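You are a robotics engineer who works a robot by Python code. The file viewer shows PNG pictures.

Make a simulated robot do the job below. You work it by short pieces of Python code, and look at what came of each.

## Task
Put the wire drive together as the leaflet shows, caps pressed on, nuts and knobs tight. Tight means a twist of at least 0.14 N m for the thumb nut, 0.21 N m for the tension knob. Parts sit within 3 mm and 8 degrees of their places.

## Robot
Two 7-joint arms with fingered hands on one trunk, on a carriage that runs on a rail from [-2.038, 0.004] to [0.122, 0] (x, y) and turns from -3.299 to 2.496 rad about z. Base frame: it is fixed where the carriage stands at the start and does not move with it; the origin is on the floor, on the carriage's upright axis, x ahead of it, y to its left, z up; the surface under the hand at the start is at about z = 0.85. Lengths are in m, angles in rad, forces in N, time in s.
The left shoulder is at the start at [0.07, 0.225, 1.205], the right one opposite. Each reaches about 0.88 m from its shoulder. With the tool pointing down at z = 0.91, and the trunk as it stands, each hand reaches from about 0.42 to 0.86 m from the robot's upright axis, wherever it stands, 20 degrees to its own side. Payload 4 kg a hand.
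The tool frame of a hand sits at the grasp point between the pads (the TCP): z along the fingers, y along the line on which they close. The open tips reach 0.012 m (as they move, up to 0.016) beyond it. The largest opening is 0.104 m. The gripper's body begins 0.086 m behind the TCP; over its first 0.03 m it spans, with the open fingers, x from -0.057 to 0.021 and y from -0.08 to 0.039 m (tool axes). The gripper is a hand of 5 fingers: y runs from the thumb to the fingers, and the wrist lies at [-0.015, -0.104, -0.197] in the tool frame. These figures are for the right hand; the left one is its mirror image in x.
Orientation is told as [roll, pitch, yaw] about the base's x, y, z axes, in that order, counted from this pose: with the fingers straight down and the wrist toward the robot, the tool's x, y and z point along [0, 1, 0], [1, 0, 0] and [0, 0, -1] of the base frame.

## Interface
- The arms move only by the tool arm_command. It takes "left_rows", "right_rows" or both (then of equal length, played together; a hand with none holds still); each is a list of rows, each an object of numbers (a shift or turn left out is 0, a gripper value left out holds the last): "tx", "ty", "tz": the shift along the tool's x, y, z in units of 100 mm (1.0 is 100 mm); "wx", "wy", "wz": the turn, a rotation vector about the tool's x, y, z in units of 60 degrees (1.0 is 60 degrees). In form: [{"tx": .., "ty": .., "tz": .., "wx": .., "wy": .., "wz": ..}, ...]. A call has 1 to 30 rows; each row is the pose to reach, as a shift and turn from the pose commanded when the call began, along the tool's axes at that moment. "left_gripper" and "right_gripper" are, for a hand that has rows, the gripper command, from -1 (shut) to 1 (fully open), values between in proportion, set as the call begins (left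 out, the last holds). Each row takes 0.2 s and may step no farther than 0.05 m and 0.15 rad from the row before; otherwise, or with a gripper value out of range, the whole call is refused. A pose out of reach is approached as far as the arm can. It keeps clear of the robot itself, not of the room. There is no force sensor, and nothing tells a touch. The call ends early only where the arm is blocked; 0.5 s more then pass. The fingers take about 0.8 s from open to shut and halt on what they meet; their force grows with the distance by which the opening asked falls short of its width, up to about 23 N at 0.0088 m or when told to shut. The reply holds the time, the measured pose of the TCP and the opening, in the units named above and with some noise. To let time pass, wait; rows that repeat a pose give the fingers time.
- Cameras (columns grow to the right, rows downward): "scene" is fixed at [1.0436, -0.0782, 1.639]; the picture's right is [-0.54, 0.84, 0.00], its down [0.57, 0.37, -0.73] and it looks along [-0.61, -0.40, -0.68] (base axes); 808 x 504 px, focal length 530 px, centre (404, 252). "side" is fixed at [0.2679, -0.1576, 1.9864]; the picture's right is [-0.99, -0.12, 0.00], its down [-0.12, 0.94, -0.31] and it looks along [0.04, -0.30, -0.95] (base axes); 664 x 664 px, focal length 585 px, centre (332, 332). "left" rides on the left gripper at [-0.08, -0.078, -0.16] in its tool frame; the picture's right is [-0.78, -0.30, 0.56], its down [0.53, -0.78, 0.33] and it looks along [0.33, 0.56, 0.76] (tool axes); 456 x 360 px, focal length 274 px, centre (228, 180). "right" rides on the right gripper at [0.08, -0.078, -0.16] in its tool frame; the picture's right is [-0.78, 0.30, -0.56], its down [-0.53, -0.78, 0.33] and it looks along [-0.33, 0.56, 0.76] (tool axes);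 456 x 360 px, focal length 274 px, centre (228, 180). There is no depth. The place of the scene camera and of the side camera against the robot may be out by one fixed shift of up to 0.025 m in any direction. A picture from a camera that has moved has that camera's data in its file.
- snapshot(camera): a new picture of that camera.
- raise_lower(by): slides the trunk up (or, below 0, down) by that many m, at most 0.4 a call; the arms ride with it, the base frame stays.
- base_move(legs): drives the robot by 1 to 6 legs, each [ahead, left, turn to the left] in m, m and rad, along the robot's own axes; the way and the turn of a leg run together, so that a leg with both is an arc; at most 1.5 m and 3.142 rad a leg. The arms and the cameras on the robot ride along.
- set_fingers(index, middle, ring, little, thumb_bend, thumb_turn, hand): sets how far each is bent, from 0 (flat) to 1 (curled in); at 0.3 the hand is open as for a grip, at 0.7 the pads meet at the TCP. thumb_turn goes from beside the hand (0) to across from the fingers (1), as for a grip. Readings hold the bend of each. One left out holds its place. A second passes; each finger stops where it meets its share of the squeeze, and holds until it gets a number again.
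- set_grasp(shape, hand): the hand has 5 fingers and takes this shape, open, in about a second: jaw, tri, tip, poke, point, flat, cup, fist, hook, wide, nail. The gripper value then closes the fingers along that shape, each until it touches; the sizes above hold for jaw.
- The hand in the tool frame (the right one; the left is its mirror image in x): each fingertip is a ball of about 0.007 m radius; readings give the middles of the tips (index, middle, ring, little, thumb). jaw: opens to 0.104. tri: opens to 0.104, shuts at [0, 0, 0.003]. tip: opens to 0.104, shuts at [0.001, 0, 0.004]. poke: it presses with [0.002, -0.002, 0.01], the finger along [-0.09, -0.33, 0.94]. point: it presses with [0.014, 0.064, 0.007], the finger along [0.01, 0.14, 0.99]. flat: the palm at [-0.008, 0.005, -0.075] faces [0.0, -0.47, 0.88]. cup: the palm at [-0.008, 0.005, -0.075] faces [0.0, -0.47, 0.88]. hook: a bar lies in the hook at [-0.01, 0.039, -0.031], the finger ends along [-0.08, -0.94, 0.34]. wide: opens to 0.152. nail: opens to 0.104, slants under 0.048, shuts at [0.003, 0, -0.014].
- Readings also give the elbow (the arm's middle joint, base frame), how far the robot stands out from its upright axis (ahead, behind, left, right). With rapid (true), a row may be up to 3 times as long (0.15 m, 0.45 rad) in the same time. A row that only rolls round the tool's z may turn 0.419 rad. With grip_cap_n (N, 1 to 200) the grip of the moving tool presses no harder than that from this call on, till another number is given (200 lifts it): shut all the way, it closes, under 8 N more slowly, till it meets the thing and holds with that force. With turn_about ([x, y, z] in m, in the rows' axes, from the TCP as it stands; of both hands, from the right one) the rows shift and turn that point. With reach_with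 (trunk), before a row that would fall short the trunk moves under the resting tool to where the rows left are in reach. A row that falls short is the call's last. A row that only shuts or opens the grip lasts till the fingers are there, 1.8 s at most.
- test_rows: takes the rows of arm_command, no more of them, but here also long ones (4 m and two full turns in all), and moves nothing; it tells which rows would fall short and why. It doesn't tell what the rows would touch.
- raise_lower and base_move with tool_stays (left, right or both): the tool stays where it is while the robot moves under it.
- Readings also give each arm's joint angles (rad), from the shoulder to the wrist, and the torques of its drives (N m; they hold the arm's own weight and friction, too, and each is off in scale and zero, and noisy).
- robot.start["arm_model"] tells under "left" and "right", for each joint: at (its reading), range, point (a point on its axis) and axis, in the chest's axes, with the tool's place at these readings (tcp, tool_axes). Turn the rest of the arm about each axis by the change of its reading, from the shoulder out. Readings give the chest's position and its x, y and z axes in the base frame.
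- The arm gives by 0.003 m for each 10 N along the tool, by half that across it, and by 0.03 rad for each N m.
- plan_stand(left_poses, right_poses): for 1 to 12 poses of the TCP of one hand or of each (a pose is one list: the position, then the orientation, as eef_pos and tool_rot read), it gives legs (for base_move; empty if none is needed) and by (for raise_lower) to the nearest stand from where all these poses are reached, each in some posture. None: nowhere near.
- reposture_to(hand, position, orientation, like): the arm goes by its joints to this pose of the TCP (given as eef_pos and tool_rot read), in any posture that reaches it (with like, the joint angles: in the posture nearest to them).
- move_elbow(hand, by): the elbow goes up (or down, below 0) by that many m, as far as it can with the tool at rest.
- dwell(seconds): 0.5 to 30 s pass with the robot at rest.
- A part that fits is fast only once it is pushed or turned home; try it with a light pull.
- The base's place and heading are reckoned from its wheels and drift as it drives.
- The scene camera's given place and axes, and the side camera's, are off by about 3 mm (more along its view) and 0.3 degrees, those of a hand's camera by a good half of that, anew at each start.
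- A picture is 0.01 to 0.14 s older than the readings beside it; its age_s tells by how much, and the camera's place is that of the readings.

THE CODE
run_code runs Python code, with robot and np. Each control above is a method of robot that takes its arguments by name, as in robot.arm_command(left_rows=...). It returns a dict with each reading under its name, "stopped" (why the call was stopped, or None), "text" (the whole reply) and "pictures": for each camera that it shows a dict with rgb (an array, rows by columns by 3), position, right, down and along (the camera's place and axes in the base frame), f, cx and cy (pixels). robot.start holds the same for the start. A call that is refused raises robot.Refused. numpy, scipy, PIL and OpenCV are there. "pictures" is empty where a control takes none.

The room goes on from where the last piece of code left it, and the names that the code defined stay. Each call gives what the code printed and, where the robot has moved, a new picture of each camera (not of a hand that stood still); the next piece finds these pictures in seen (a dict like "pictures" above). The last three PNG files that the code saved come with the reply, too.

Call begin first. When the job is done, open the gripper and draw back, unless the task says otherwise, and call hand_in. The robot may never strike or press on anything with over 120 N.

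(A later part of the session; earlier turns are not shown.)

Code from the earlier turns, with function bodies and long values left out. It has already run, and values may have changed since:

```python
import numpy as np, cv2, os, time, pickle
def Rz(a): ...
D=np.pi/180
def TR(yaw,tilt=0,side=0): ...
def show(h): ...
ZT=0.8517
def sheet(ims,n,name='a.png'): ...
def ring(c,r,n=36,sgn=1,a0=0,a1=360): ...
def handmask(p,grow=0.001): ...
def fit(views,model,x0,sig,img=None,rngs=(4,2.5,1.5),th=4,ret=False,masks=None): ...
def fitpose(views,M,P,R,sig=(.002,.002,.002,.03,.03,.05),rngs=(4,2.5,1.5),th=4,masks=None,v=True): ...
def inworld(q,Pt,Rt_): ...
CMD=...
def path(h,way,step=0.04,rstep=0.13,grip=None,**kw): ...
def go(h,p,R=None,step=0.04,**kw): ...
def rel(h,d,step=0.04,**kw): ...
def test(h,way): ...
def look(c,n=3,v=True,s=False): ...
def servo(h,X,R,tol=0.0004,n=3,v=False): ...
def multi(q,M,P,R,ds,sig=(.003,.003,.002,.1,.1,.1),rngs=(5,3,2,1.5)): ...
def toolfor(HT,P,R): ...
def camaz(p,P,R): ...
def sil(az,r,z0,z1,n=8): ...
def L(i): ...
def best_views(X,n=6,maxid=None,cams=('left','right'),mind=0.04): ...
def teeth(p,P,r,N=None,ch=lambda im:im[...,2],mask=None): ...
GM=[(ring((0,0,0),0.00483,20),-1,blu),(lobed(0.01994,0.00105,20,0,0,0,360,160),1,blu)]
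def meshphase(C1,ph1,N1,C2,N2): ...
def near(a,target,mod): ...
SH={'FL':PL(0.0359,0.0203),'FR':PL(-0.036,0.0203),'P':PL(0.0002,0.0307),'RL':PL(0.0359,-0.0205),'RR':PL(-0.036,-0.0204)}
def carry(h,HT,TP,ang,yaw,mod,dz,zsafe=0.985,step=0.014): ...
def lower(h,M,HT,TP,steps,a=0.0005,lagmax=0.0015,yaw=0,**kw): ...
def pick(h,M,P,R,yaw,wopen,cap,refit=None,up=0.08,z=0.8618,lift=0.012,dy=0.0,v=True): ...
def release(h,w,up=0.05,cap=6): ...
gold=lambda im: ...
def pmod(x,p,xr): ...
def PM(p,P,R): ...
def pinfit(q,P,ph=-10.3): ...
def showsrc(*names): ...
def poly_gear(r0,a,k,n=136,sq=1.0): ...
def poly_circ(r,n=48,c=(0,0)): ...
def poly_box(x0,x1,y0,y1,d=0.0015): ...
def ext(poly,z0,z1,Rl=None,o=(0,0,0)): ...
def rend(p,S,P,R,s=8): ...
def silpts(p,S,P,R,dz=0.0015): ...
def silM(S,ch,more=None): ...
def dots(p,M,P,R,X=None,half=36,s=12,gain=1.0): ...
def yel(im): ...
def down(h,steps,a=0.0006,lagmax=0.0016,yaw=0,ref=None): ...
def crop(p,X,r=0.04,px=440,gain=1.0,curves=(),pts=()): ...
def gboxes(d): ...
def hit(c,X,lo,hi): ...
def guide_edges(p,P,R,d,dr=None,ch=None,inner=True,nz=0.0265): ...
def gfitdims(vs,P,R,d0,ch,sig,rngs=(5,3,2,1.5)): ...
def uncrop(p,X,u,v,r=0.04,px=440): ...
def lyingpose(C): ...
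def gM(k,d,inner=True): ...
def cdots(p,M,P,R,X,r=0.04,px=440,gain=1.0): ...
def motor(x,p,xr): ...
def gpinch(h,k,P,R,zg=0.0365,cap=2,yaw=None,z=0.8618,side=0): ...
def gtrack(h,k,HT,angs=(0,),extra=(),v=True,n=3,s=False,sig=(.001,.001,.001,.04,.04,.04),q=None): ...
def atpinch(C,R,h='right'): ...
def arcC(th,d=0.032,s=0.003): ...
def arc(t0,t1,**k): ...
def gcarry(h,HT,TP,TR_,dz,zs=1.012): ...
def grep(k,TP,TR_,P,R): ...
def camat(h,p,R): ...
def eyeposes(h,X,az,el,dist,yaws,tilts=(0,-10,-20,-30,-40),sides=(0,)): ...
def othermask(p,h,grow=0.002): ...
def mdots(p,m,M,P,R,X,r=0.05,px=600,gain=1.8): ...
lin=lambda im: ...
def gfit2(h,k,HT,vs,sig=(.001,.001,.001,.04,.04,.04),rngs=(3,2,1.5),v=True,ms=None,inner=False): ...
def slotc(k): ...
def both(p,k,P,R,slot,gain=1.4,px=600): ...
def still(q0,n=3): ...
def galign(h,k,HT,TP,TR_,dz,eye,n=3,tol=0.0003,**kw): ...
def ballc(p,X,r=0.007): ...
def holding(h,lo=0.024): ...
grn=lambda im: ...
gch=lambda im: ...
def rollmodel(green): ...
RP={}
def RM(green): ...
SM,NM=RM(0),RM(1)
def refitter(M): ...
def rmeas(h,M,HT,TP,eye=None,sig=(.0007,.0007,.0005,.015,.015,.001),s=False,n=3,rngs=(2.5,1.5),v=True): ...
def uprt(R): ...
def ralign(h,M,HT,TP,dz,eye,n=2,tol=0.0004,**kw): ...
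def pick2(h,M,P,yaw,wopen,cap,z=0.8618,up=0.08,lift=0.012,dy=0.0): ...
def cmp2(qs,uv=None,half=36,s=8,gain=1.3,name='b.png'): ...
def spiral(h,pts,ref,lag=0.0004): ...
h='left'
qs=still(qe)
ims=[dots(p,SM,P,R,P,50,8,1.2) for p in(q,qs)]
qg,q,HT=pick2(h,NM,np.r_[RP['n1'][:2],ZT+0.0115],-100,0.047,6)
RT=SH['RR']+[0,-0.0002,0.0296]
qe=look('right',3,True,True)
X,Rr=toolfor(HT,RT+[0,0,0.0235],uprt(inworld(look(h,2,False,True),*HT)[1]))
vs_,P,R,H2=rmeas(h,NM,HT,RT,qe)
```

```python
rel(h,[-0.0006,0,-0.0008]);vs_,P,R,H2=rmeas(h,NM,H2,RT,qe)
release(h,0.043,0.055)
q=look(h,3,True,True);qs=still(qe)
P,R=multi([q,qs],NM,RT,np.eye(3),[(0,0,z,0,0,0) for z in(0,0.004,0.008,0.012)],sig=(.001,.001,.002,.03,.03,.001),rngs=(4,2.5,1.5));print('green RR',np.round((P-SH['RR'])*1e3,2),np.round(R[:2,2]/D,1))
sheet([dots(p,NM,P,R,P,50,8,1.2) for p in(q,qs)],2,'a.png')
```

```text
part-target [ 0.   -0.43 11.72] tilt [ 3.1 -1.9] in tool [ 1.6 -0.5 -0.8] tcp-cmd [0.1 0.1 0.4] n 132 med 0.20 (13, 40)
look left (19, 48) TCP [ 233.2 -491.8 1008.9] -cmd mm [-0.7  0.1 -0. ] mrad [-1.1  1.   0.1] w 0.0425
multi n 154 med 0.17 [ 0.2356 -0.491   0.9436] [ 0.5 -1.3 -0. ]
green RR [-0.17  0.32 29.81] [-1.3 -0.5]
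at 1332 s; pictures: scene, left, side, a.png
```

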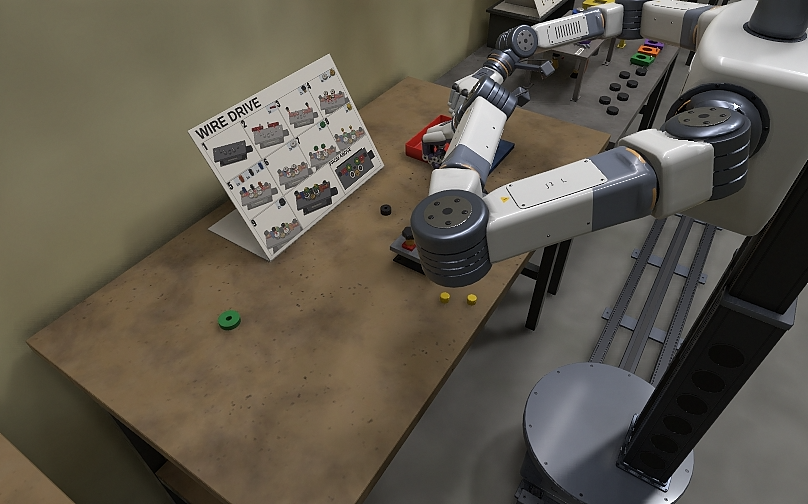

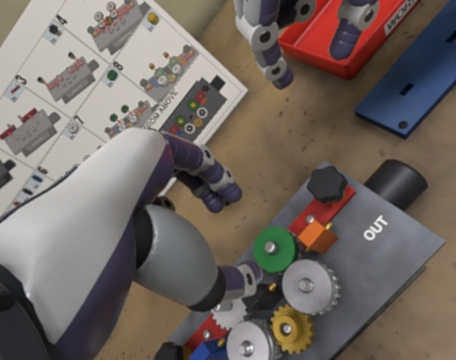

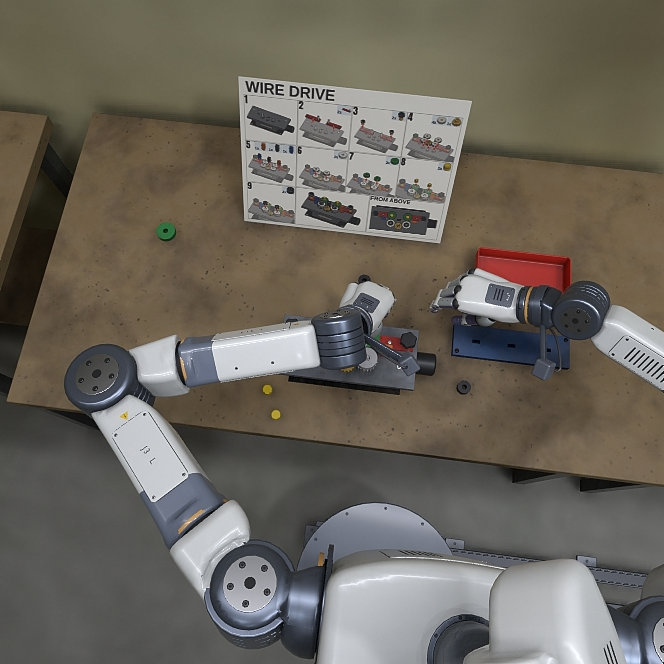

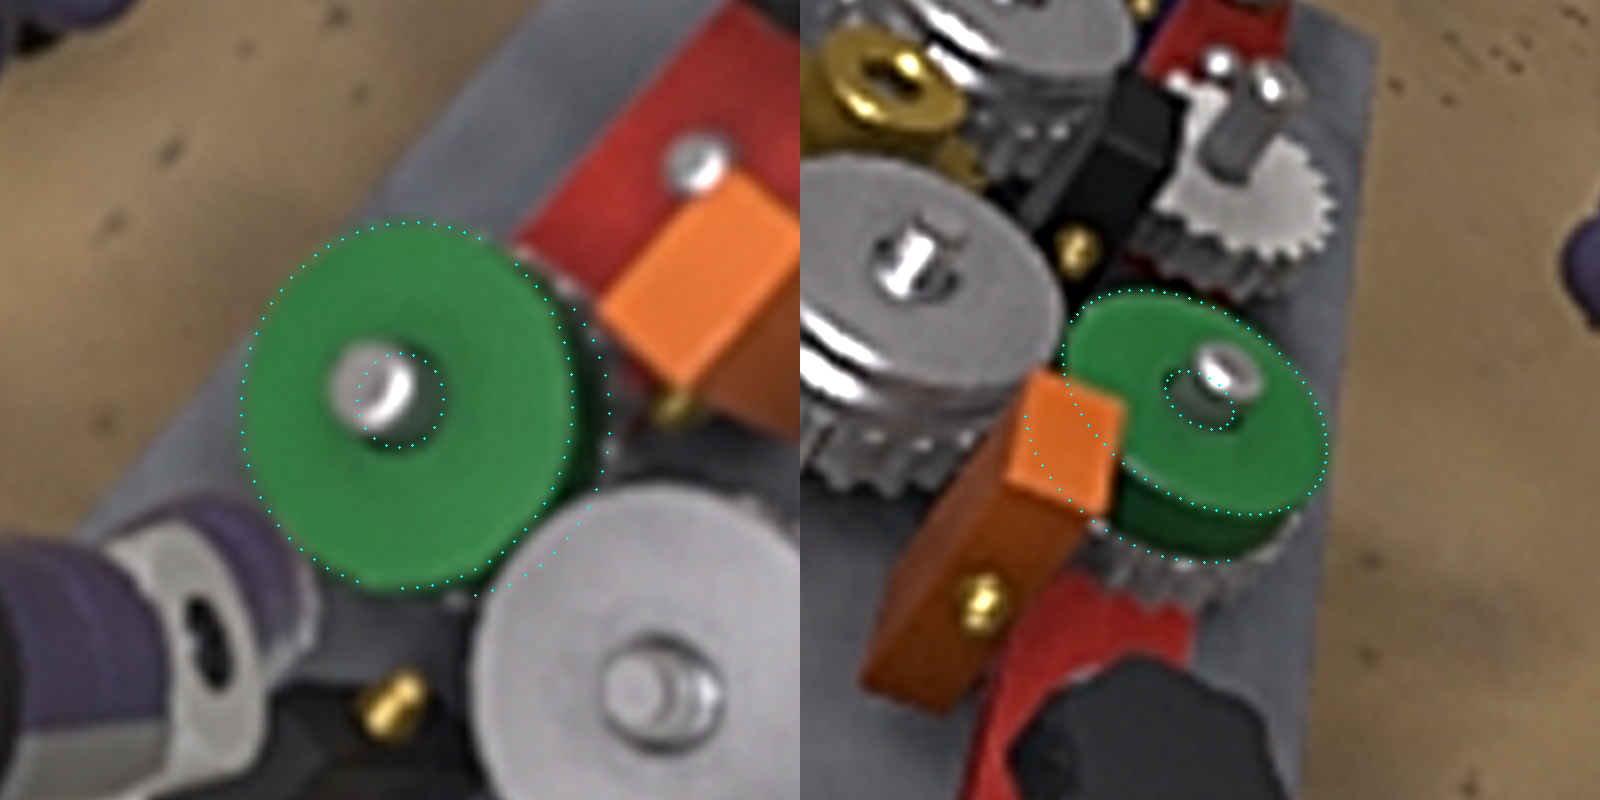

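```python
go(h,(0.55,-0.54,1.0),TR(-80))
X=np.r_[RP['n2'][:2],0.8618];t=test(h,[(X+[0,0,0.08],TR(-62)),(X-[0,0,0.002],TR(-62))]);print(t)
assert t.startswith('every row')
qg,q,HT=pick2(h,NM,np.r_[RP['n2'][:2],ZT+0.0115],-62,0.047,6);holding(h,0.04);show(h)
p_,R_=CMD[h]
path(h,[(p_+[0,0,0.008],R_,0.004),(p_+[0,0.005,0.05],R_,0.012),([0.6,-0.55,0.985],TR(-80),0.014)],rstep=0.09);holding(h,0.04)
RT=SH['RL']+[-0.0005,-0.0005,0.0296]
carry(h,HT,RT,0,-110,0,0.030,zsafe=0.985);holding(h,0.04);show(h)
go('right',(0.17,-0.52,1.03),TR(-12,-24));qe=look('right',3,True,True)
X,Rr=toolfor(HT,RT+[0,0,0.0235],uprt(inworld(look(h,2,False,True),*HT)[1]))
q2=servo(h,X,Rr,tol=0.0004,n=3)
vs_,P,R,H2=rmeas(h,NM,HT,RT,qe)
cmp2([qg,q,vs_[0]])
sheet([dots(p,NM,*inworld(vs_[0],*HT),P-[0,0,0.01],50,8,1.2) for p in vs_],2,'a.png')
```

```text
every row is in reach
left fingertips at the last pose, as now bent (base frame): [[0.691, -0.728, 0.856], [0.707, -0.721, 0.856], [0.705, -0.681, 0.916], [0.715, -0.675, 0.922], [0.673, -0.674, 0.857]]
look left (0, 0) TCP [ 684.7 -696.7  862.6] -cmd mm [-1.1  0.3  1.1] mrad [3.9 4.6 4. ] w 0.0463
look left (0, 0) TCP [ 686.1 -695.7  861.6] -cmd mm [-0.9  1.6  0.9] mrad [3.8 4.7 6.4] w 0.0463
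in tool [-2.   0.5 -1.9] [[-9.8, 24.3, 4.0], [7.9, 23.8, 3.1], [0.2, -24.9, 3.7]] 0.0331
left [ 0.6865 -0.6971  0.8732] [ -0.2   0.3 -61.6] w 0.0331 q [1.141, 0.819, -1.314, 0.654, 1.159, -0.707, 0.478] elbow [0.5763, -0.2997, 1.1569]
left [ 0.3083 -0.4909  0.9684] [   0.1    0.4 -110.1] w 0.0334 q [1.127, 1.082, -1.37, 2.187, 0.817, -1.08, 0.871] elbow [0.6343, -0.2355, 1.1823]
look right (36, 52) TCP [ 170.5 -521.2 1031.2] -cmd mm [ 0.5 -1.2  1.2] mrad [ 2.3  2.  -0.9] w 0.0313
servo left left over mm [-0.24 -0.84  0.03] (27, 34)
part-target [ 0.37  0.24 21.98] tilt [-0.  -1.2] in tool [-1.7  1.  -0.4] tcp-cmd [ 0. -0. -0.] n 147 med 0.26 (25, 35)
at 1355 s; pictures: scene, right, left, side, b.png, a.png
```

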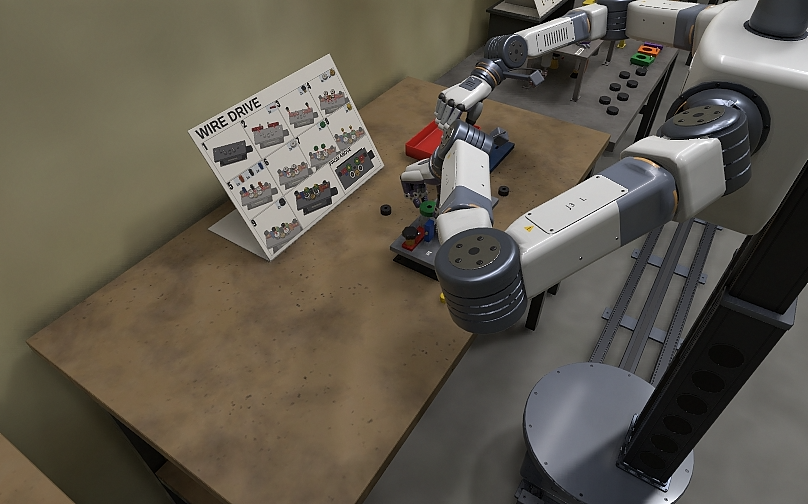

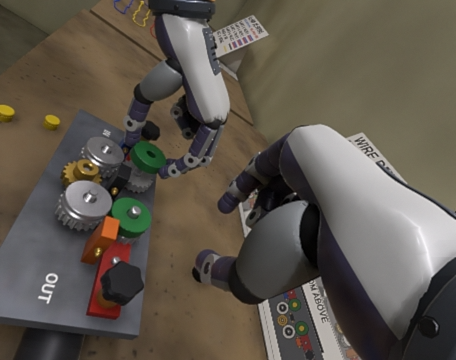

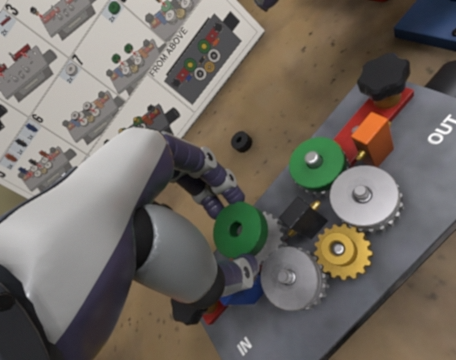

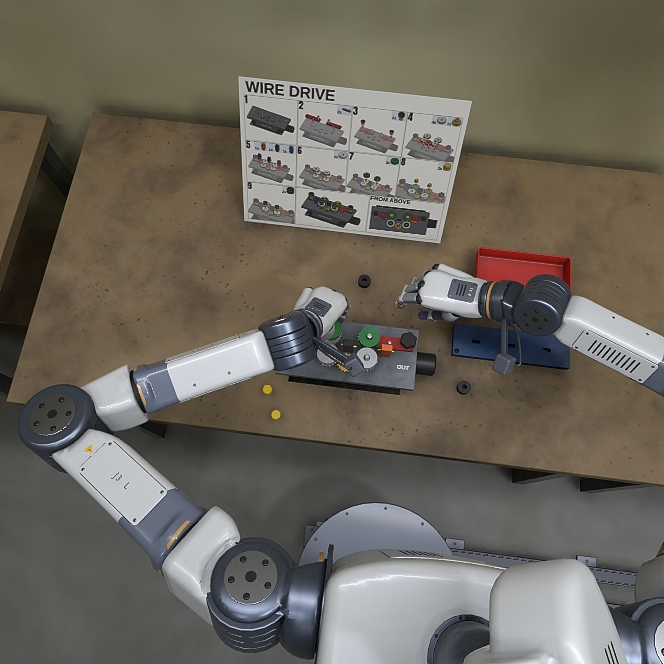

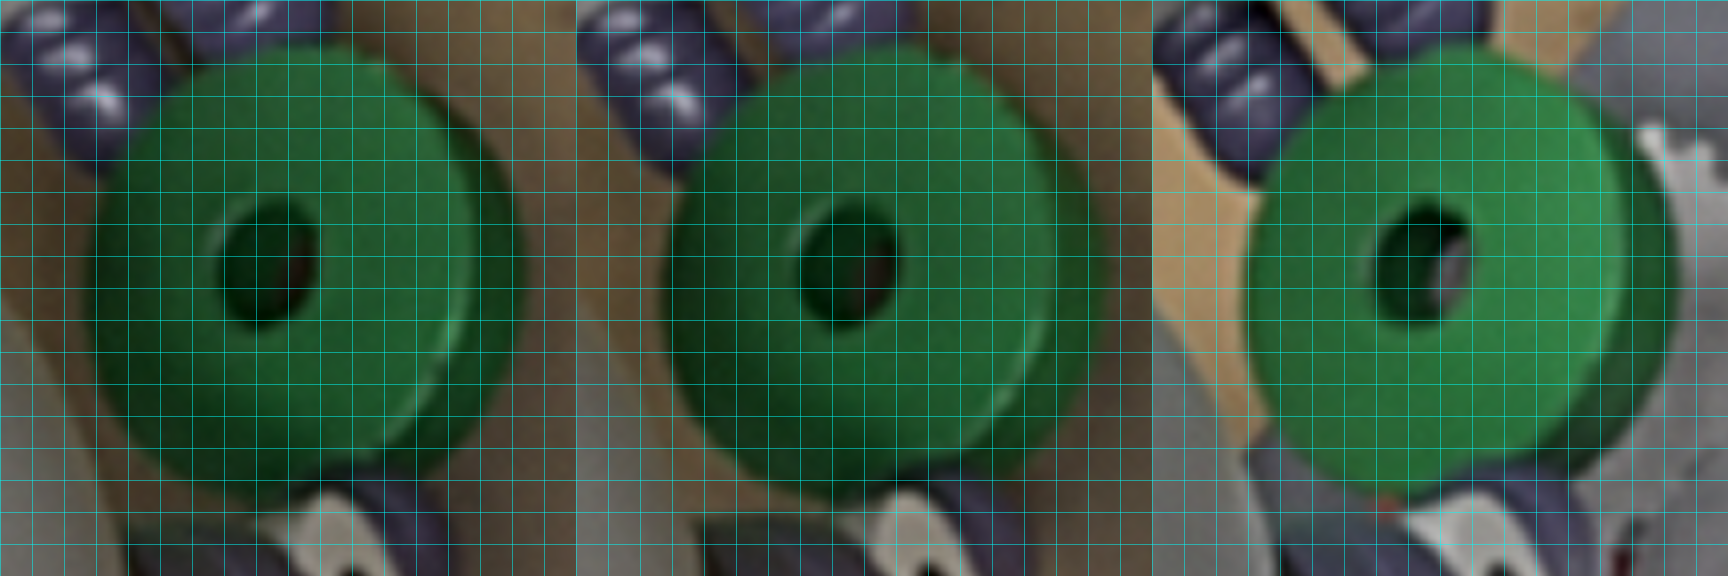

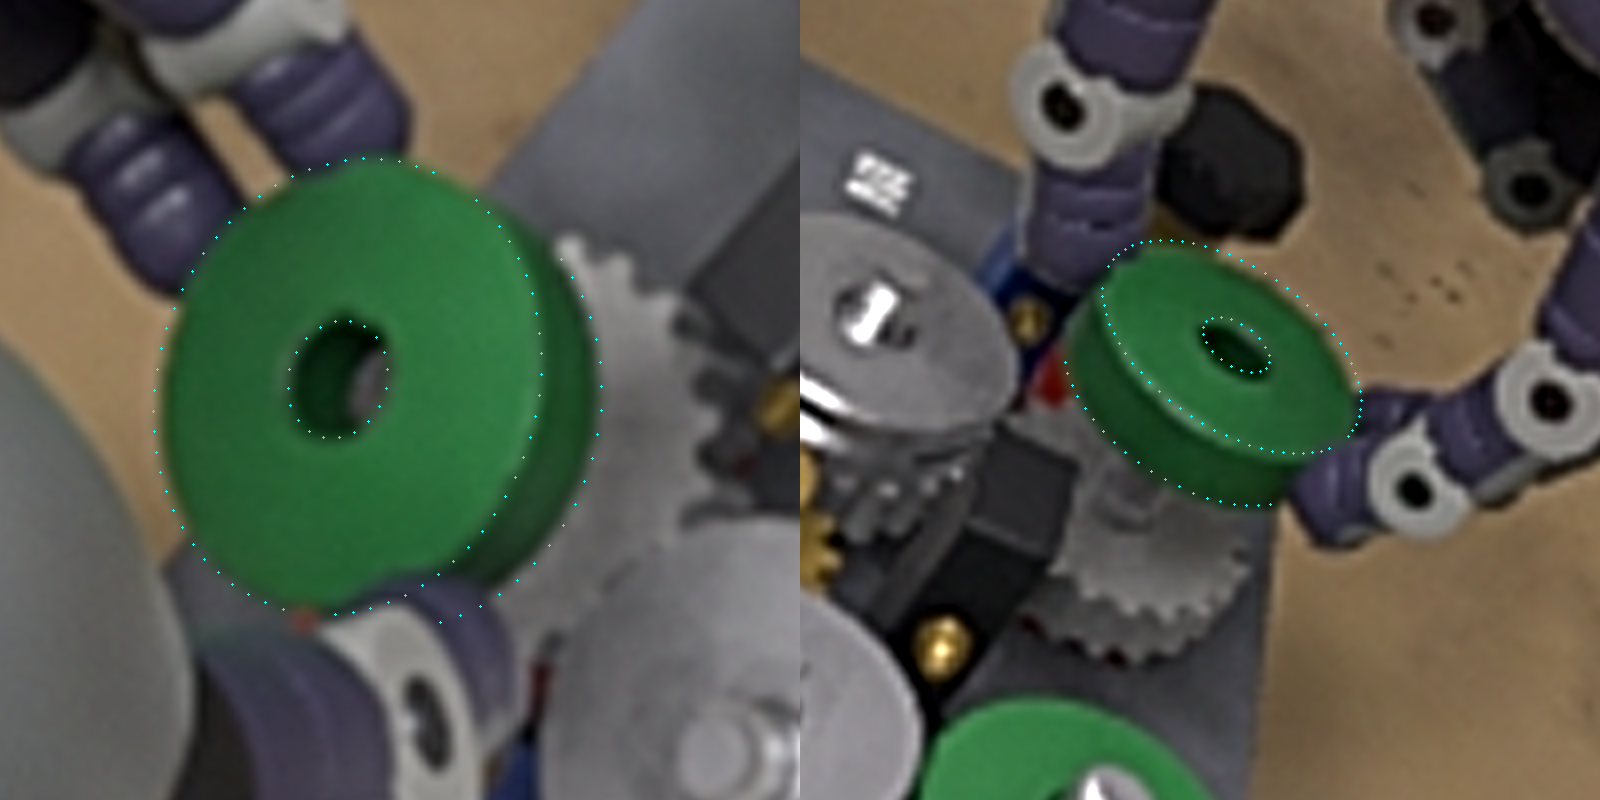

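```python
HT=H2
rel(h,[-0.0003,-0.0001,0])
ql=down(h,[-0.002,0.003,0.0025,0.002],a=0.0005,lagmax=0.0018,ref=(HT,RT))
vs_,P,R,H2=rmeas(h,NM,HT,RT,qe)
sheet([dots(p,NM,P,R,P-[0,0,0.005],50,8,1.2) for p in vs_],2,'a.png')
```

```text
tcp-cmd [-0.4 -0.7  0.4] part-target [-0.4 -0.5 20.4] (25, 34) 0.033
tcp-cmd [-0.4 -1.   1.4] part-target [-0.3 -0.8 18.4] (26, 34) 0.0318
tcp-cmd [ 0.1 -0.9  1.7] part-target [ 0.2 -0.7 16.2] (25, 32) 0.0335
tcp-cmd [-0.3 -0.5  1.4] part-target [-0.2 -0.3 13.9] (25, 33) 0.0335
part-target [ 0.05 -0.21 13.63] tilt [-1.4 -0.9] in tool [-1.4  0.7 -0.1] tcp-cmd [-0.3 -0.5  1.4] n 148 med 0.26 (25, 33)
at 1360 s; pictures: scene, left, side, a.png
```

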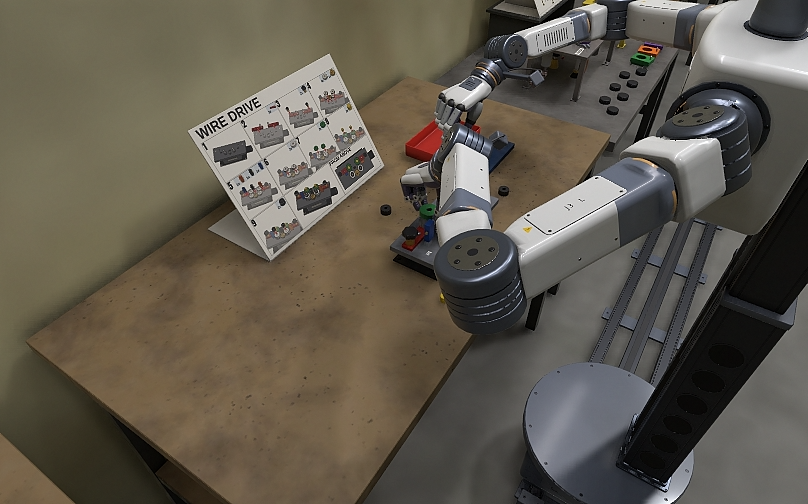

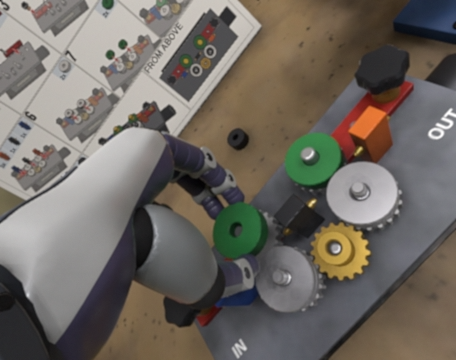

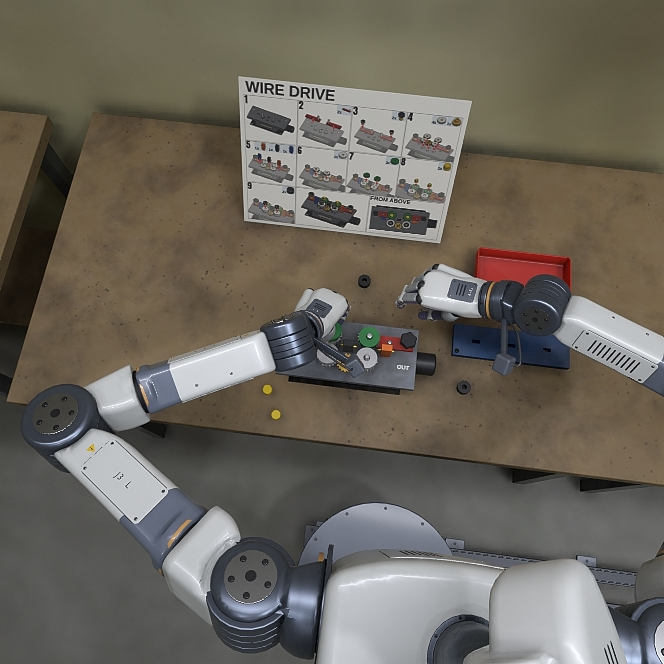

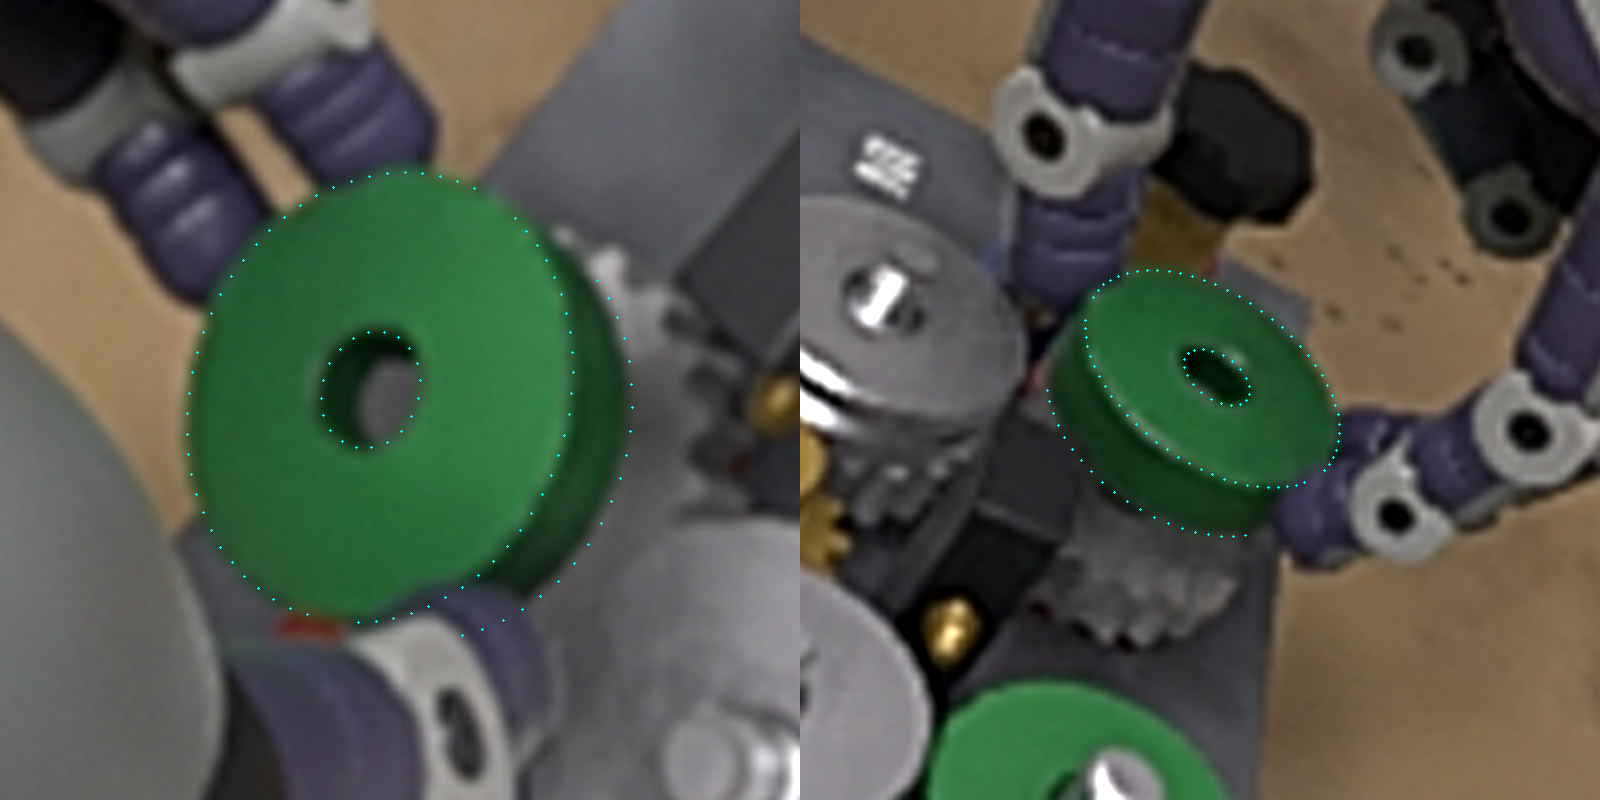

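```python
ql=down(h,[-0.002],ref=(HT,RT))
release(h,0.043,0.055)
q=look(h,3,True,True);qs=still(qe)
P,R=multi([q,qs],NM,RT,np.eye(3),[(0,0,z,0,0,0) for z in(0,0.004,0.008,0.012)],sig=(.001,.001,.002,.03,.03,.001),rngs=(4,2.5,1.5));print('green RL',np.round((P-SH['RL'])*1e3,2),np.round(R[:2,2]/D,1))
qtop=q;qtop2=qs
sheet([dots(p,NM,P,R,P,50,8,1.2) for p in(q,qs)],2,'a.png')
CD={'c1':np.array([0.418,-0.387,ZT+0.006]),'c2':np.array([0.395,-0.341,ZT+0.006]),'t1':np.array([0.256,-0.637,ZT+0.006]),'t2':np.array([0.039,-0.438,ZT+0.006])}
CV={k:best_views(X,6) for k,X in CD.items()}
sheet([crop(p,CD[k],0.02,300,1.2 if k[0]=='c' else 2.0) for k in CD for p in (CV[k]+CV[k][:1]*6)[:6]],6,'b.png')
```

```text
tcp-cmd [-0.1 -0.3  0.8] part-target [-0.1 -0.2 11.3] (22, 32) 0.033
look left (33, 49) TCP [ 308.7 -491.5 1009.8] -cmd mm [-0.4  0.1  1.3] mrad [ 1.7 -3.5 -0.9] w 0.042
multi n 166 med 0.19 [ 0.3079 -0.4921  0.9431] [ 0.4 -0.8 -0. ]
green RL [ 0.28 -0.54 29.26] [-0.8 -0.4]
at 1364 s; pictures: scene, left, side, a.png, b.png
```

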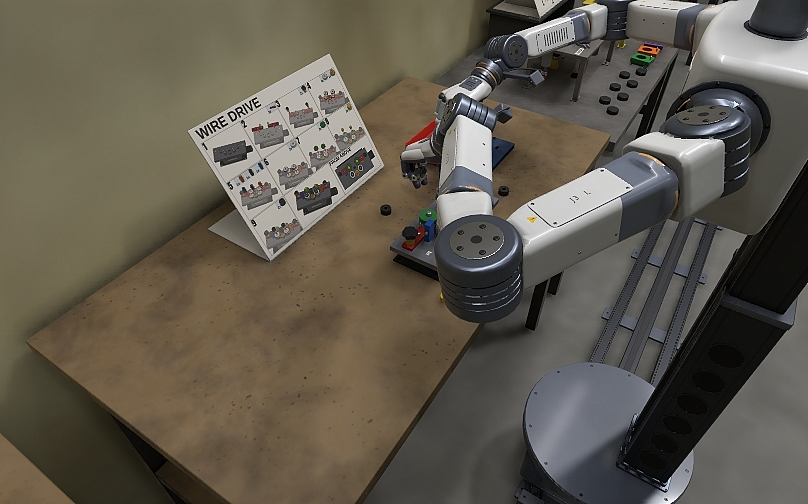

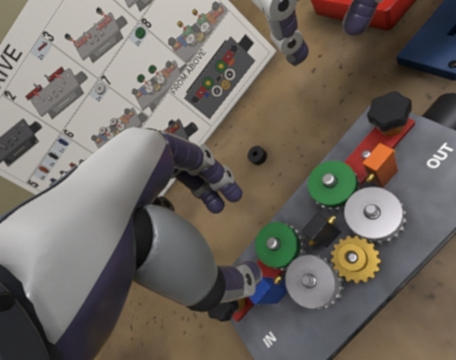

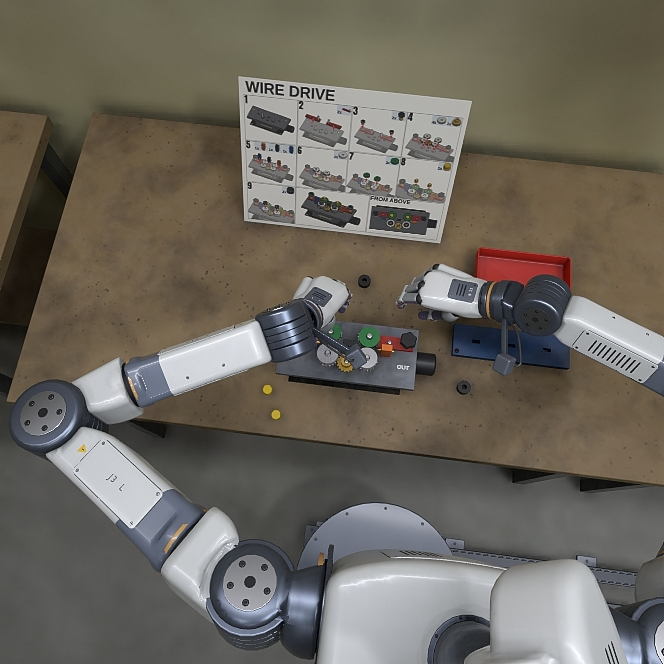

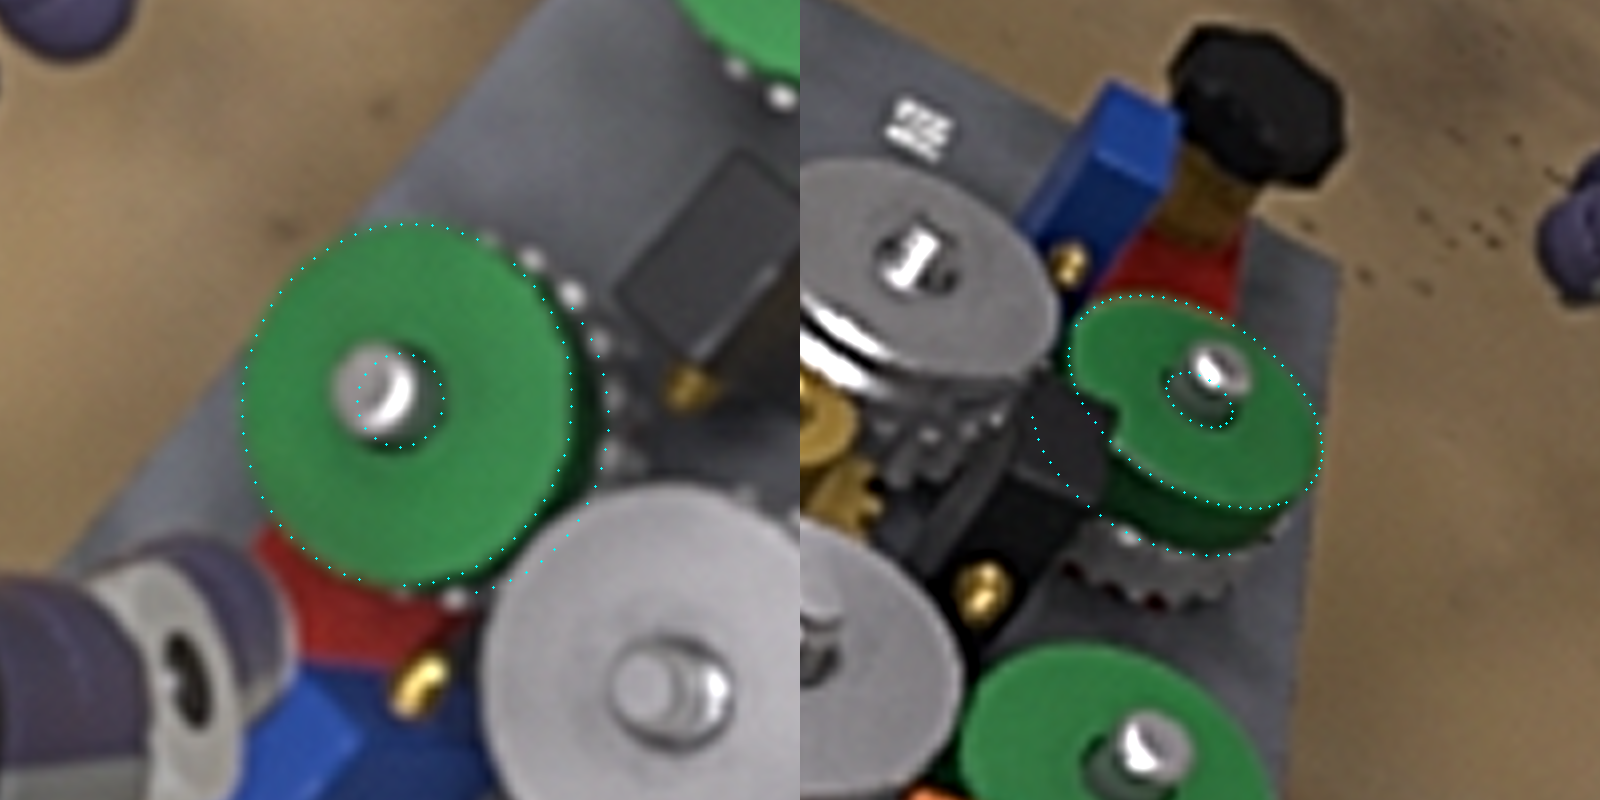

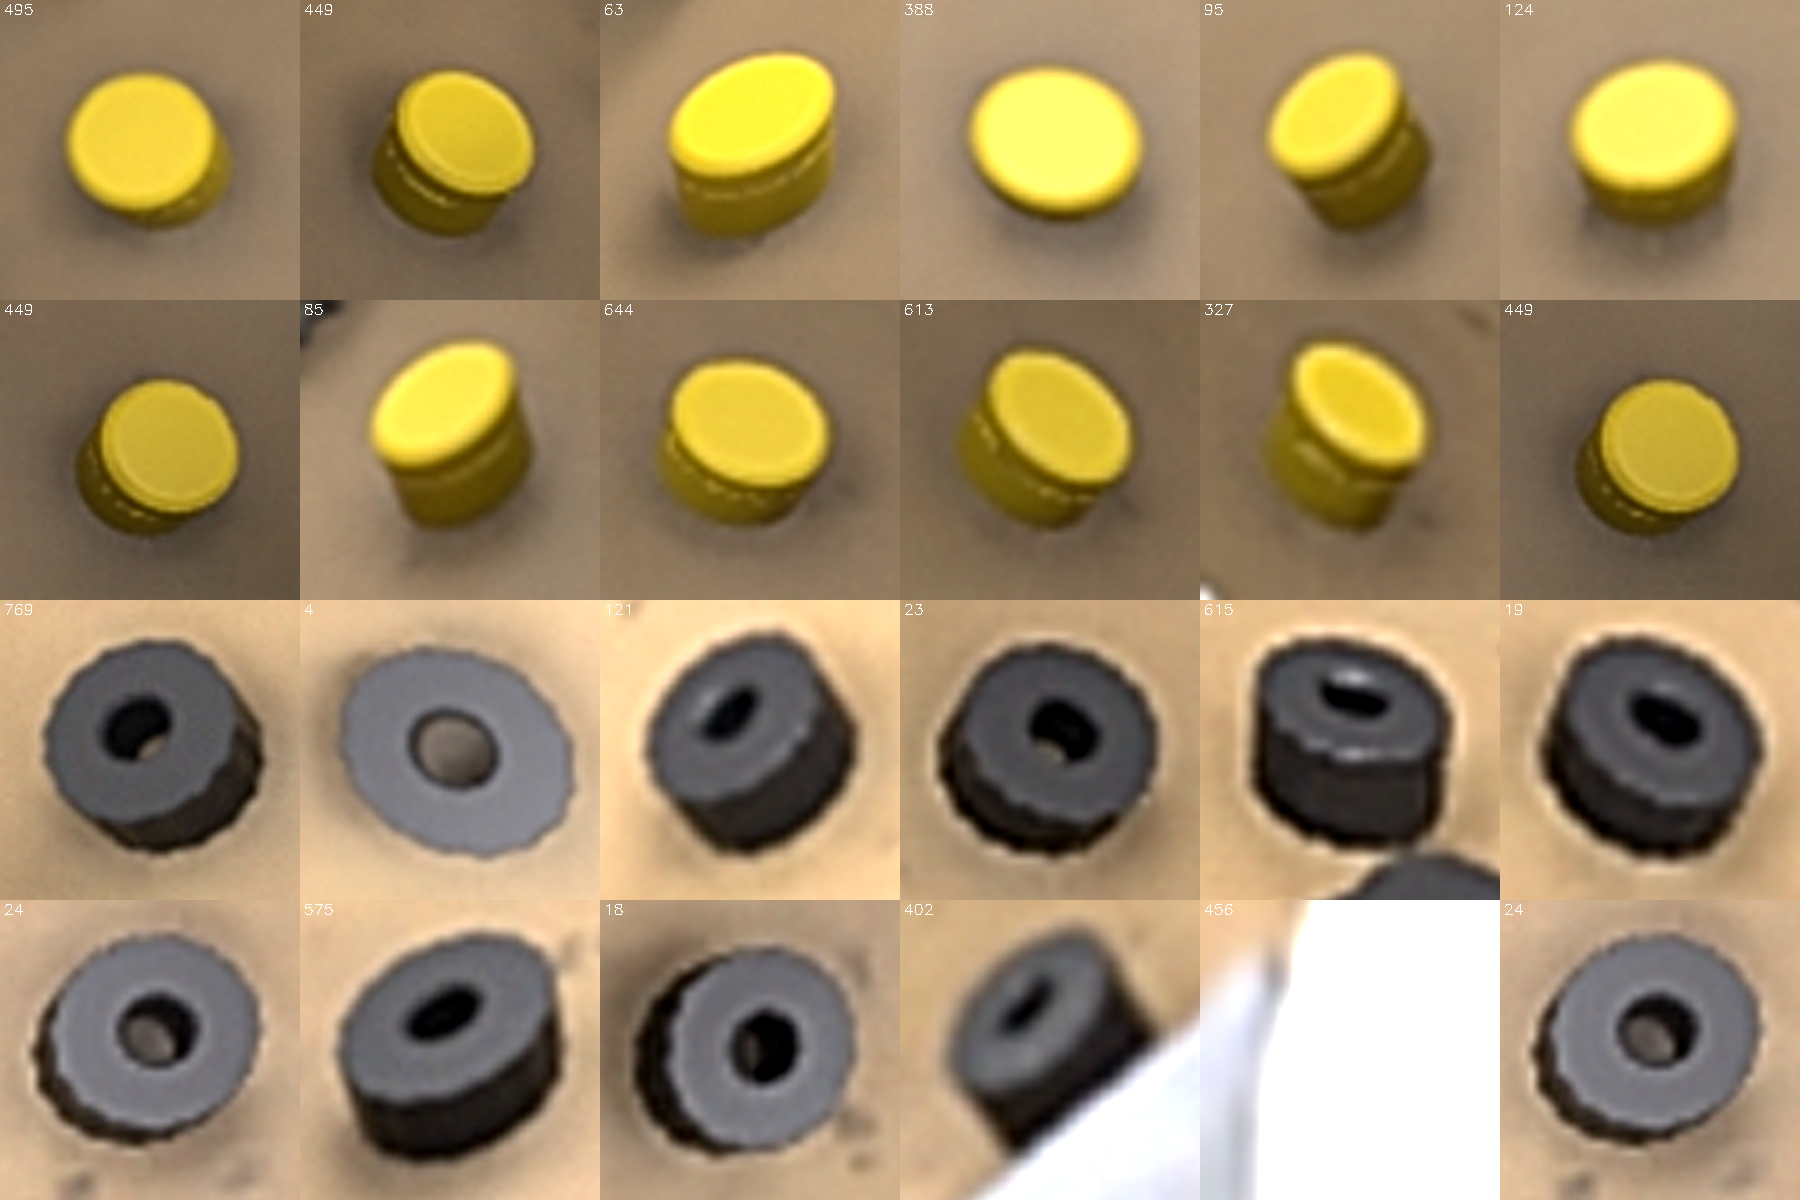

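```python
yl=lambda im:0.5*(im[...,0]+im[...,1])-im[...,2]
dk=lambda im:-lin(im).mean(-1)*0.25
def cylmodel(ch,bore):
    def m(x,p,xr):
        xr=x if xr is None else xr
        az,inc=camaz(p,xr[:3],np.eye(3));b=np.array([x[0],x[1],ZT])
        o=[(ring(x[:3],x[3],24,1,az+95,az+265),1,ch),(ring(b,x[3],18,1,az-75,az+75),1,ch)]
        if inc>0.45:o.append((sil(az,x[3],0.002,0.010,5)+b,1,ch))
        if bore:o.append((ring(x[:3],x[4],16),-1,gch))
        return o
    return m
CPs={}
for k in CD:
    vs=[p for p in CV[k] if p['id'] not in(402,456)]
    x=fit(vs,cylmodel(yl if k[0]=='c' else dk,k[0]=='t'),np.r_[CD[k][:2],ZT+0.012,0.009 if k[0]=='c' else 0.0125,0.0045],(.003,.003,.002,.001,.001),rngs=(5,3,2,1.5));CPs[k]=x
    print(k,np.round(x[:2],4),'top',round((x[2]-ZT)*1e3,2),'R',np.round(x[3:]*1e3,2),fit.info['n'],round(fit.info['med'],2))
# tops of the pins, from their outlines against the green rolls
PT_={}
vsP=[qtop,qtop2]
for k in('RL','RR'):
    def pm(x,p,xr):
        xr=x if xr is None else xr
        az,inc=camaz(p,xr[:3],np.eye(3));o=[(ring(x[:3]-[0,0,0.0007],x[3],16,1,az+90,az+270),-1,grn)]
        o.append((sil(az,x[3],-0.006,-0.001,4)+x[:3],-1,grn));return o
    x=fit(vsP,pm,np.r_[SH[k]+[0,0,0.0365],0.0046],(.001,.001,.001,.0004),rngs=(2.5,1.5));PT_[k]=x[:3];print(k,np.round((x[:3]-SH[k])*1e3,2),round(x[3]*1e3,2),fit.info['n'],round(fit.info['med'],2))
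```

```text
c1 [ 0.4175 -0.3864] top 12.72 R [8.4 4.5] 280 0.25
c2 [ 0.3944 -0.3399] top 14.14 R [8.03 4.5 ] 252 0.23
t1 [ 0.2556 -0.6365] top 13.39 R [12.82  4.22] 373 0.15
t2 [ 0.04   -0.4377] top 13.79 R [12.79  4.52] 177 0.13
RL [ 0.15 -0.32 36.36] 5.34 48 0.12
RR [-0.16  0.12 37.26] 5.19 48 0.14
at 1364 s; pictures: none, as the robot has not moved
```

```python
def CM(p,P,R,r=0.0083,H=0.0134):
    az,inc=camaz(p,P,R);o=(0,0,0)
    out=[(ring(o,r,24,1,az+85,az+275),1,yl),(ring((0,0,-H),r,18,1,az-75,az+75),1,yl),(ring(o,r-0.0002,16,1,az-70,az+70),1,lambda im:im[...,1])]
    if inc>0.45:out.append((sil(az,r,-0.012,-0.002,6),1,yl))
    return out
ims=[]
for k in('c1','c2'):
    vs=CV[k][:4];P,_=fitpose(vs,CM,np.r_[CPs[k][:2],ZT+0.0134],np.eye(3),sig=(.002,.002,.001,.001,.001,.001),rngs=(3,2,1.5));CPs[k]=P;print(k,P,P[2]-ZT)
    ims+=[cdots(p,CM,P,np.eye(3),CD[k],0.016,440,1.2) for p in vs]
sheet(ims,4,'a.png')
go(h,(0.43,-0.45,1.0),TR(-100))
for k in('c1','c2'):
  for yw in(-50,-70,-90,-110):
    X=np.r_[CPs[k][:2],0.8628];print(k,yw,test(h,[(X+[0,0,0.10],TR(yw)),(X,TR(yw))]).split('\nleft fing')[0][:160])
```

```text
fit n 202 med px 0.32 d mm [-0.02 -0.25 -0.84] deg [-0. -0. -0.] sd [0.03 0.03 0.06] [0.1 0.1 0.1]
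c1 [ 0.4175 -0.3867  0.8643] 0.012558083873767445
 fit n 247 med px 0.29 d mm [-0.12 -0.03  0.5 ] deg [-0. -0. -0.] sd [0.03 0.03 0.04] [0.1 0.1 0.1]
c2 [ 0.3942 -0.3399  0.8656] 0.013898055828076794
c1 -50 every row is in reach
c1 -70 left hand would fall short: row 1 (row 1: joint 4 at its end (1 is at the shoulder); short by 0.004 m and 0.017 rad; another posture of the arm reaches the last
c1 -90 every row is in reach
c1 -110 every row is in reach
c2 -50 left hand would fall short: row 1, 2 (row 1: joint 4 at its end (1 is at the shoulder); short by 0.064 m and 0.454 rad; another posture of the arm reaches the l
c2 -70 left hand would fall short: row 1, 2 (row 1: joint 4 at its end (1 is at the shoulder); short by 0.06 m and 0.262 rad; another posture of the arm reaches the la
c2 -90 left hand would fall short: row 1, 2 (row 1: joint 4 at its end (1 is at the shoulder); short by 0.049 m and 0.07 rad; another posture of the arm reaches the la
c2 -110 left hand would fall short: row 1 (row 1: joint 4 at its end (1 is at the shoulder); short by 0.028 m and 0.035 rad; another posture of the arm reaches the last
at 1365 s; pictures: scene, left, side, a.png
```

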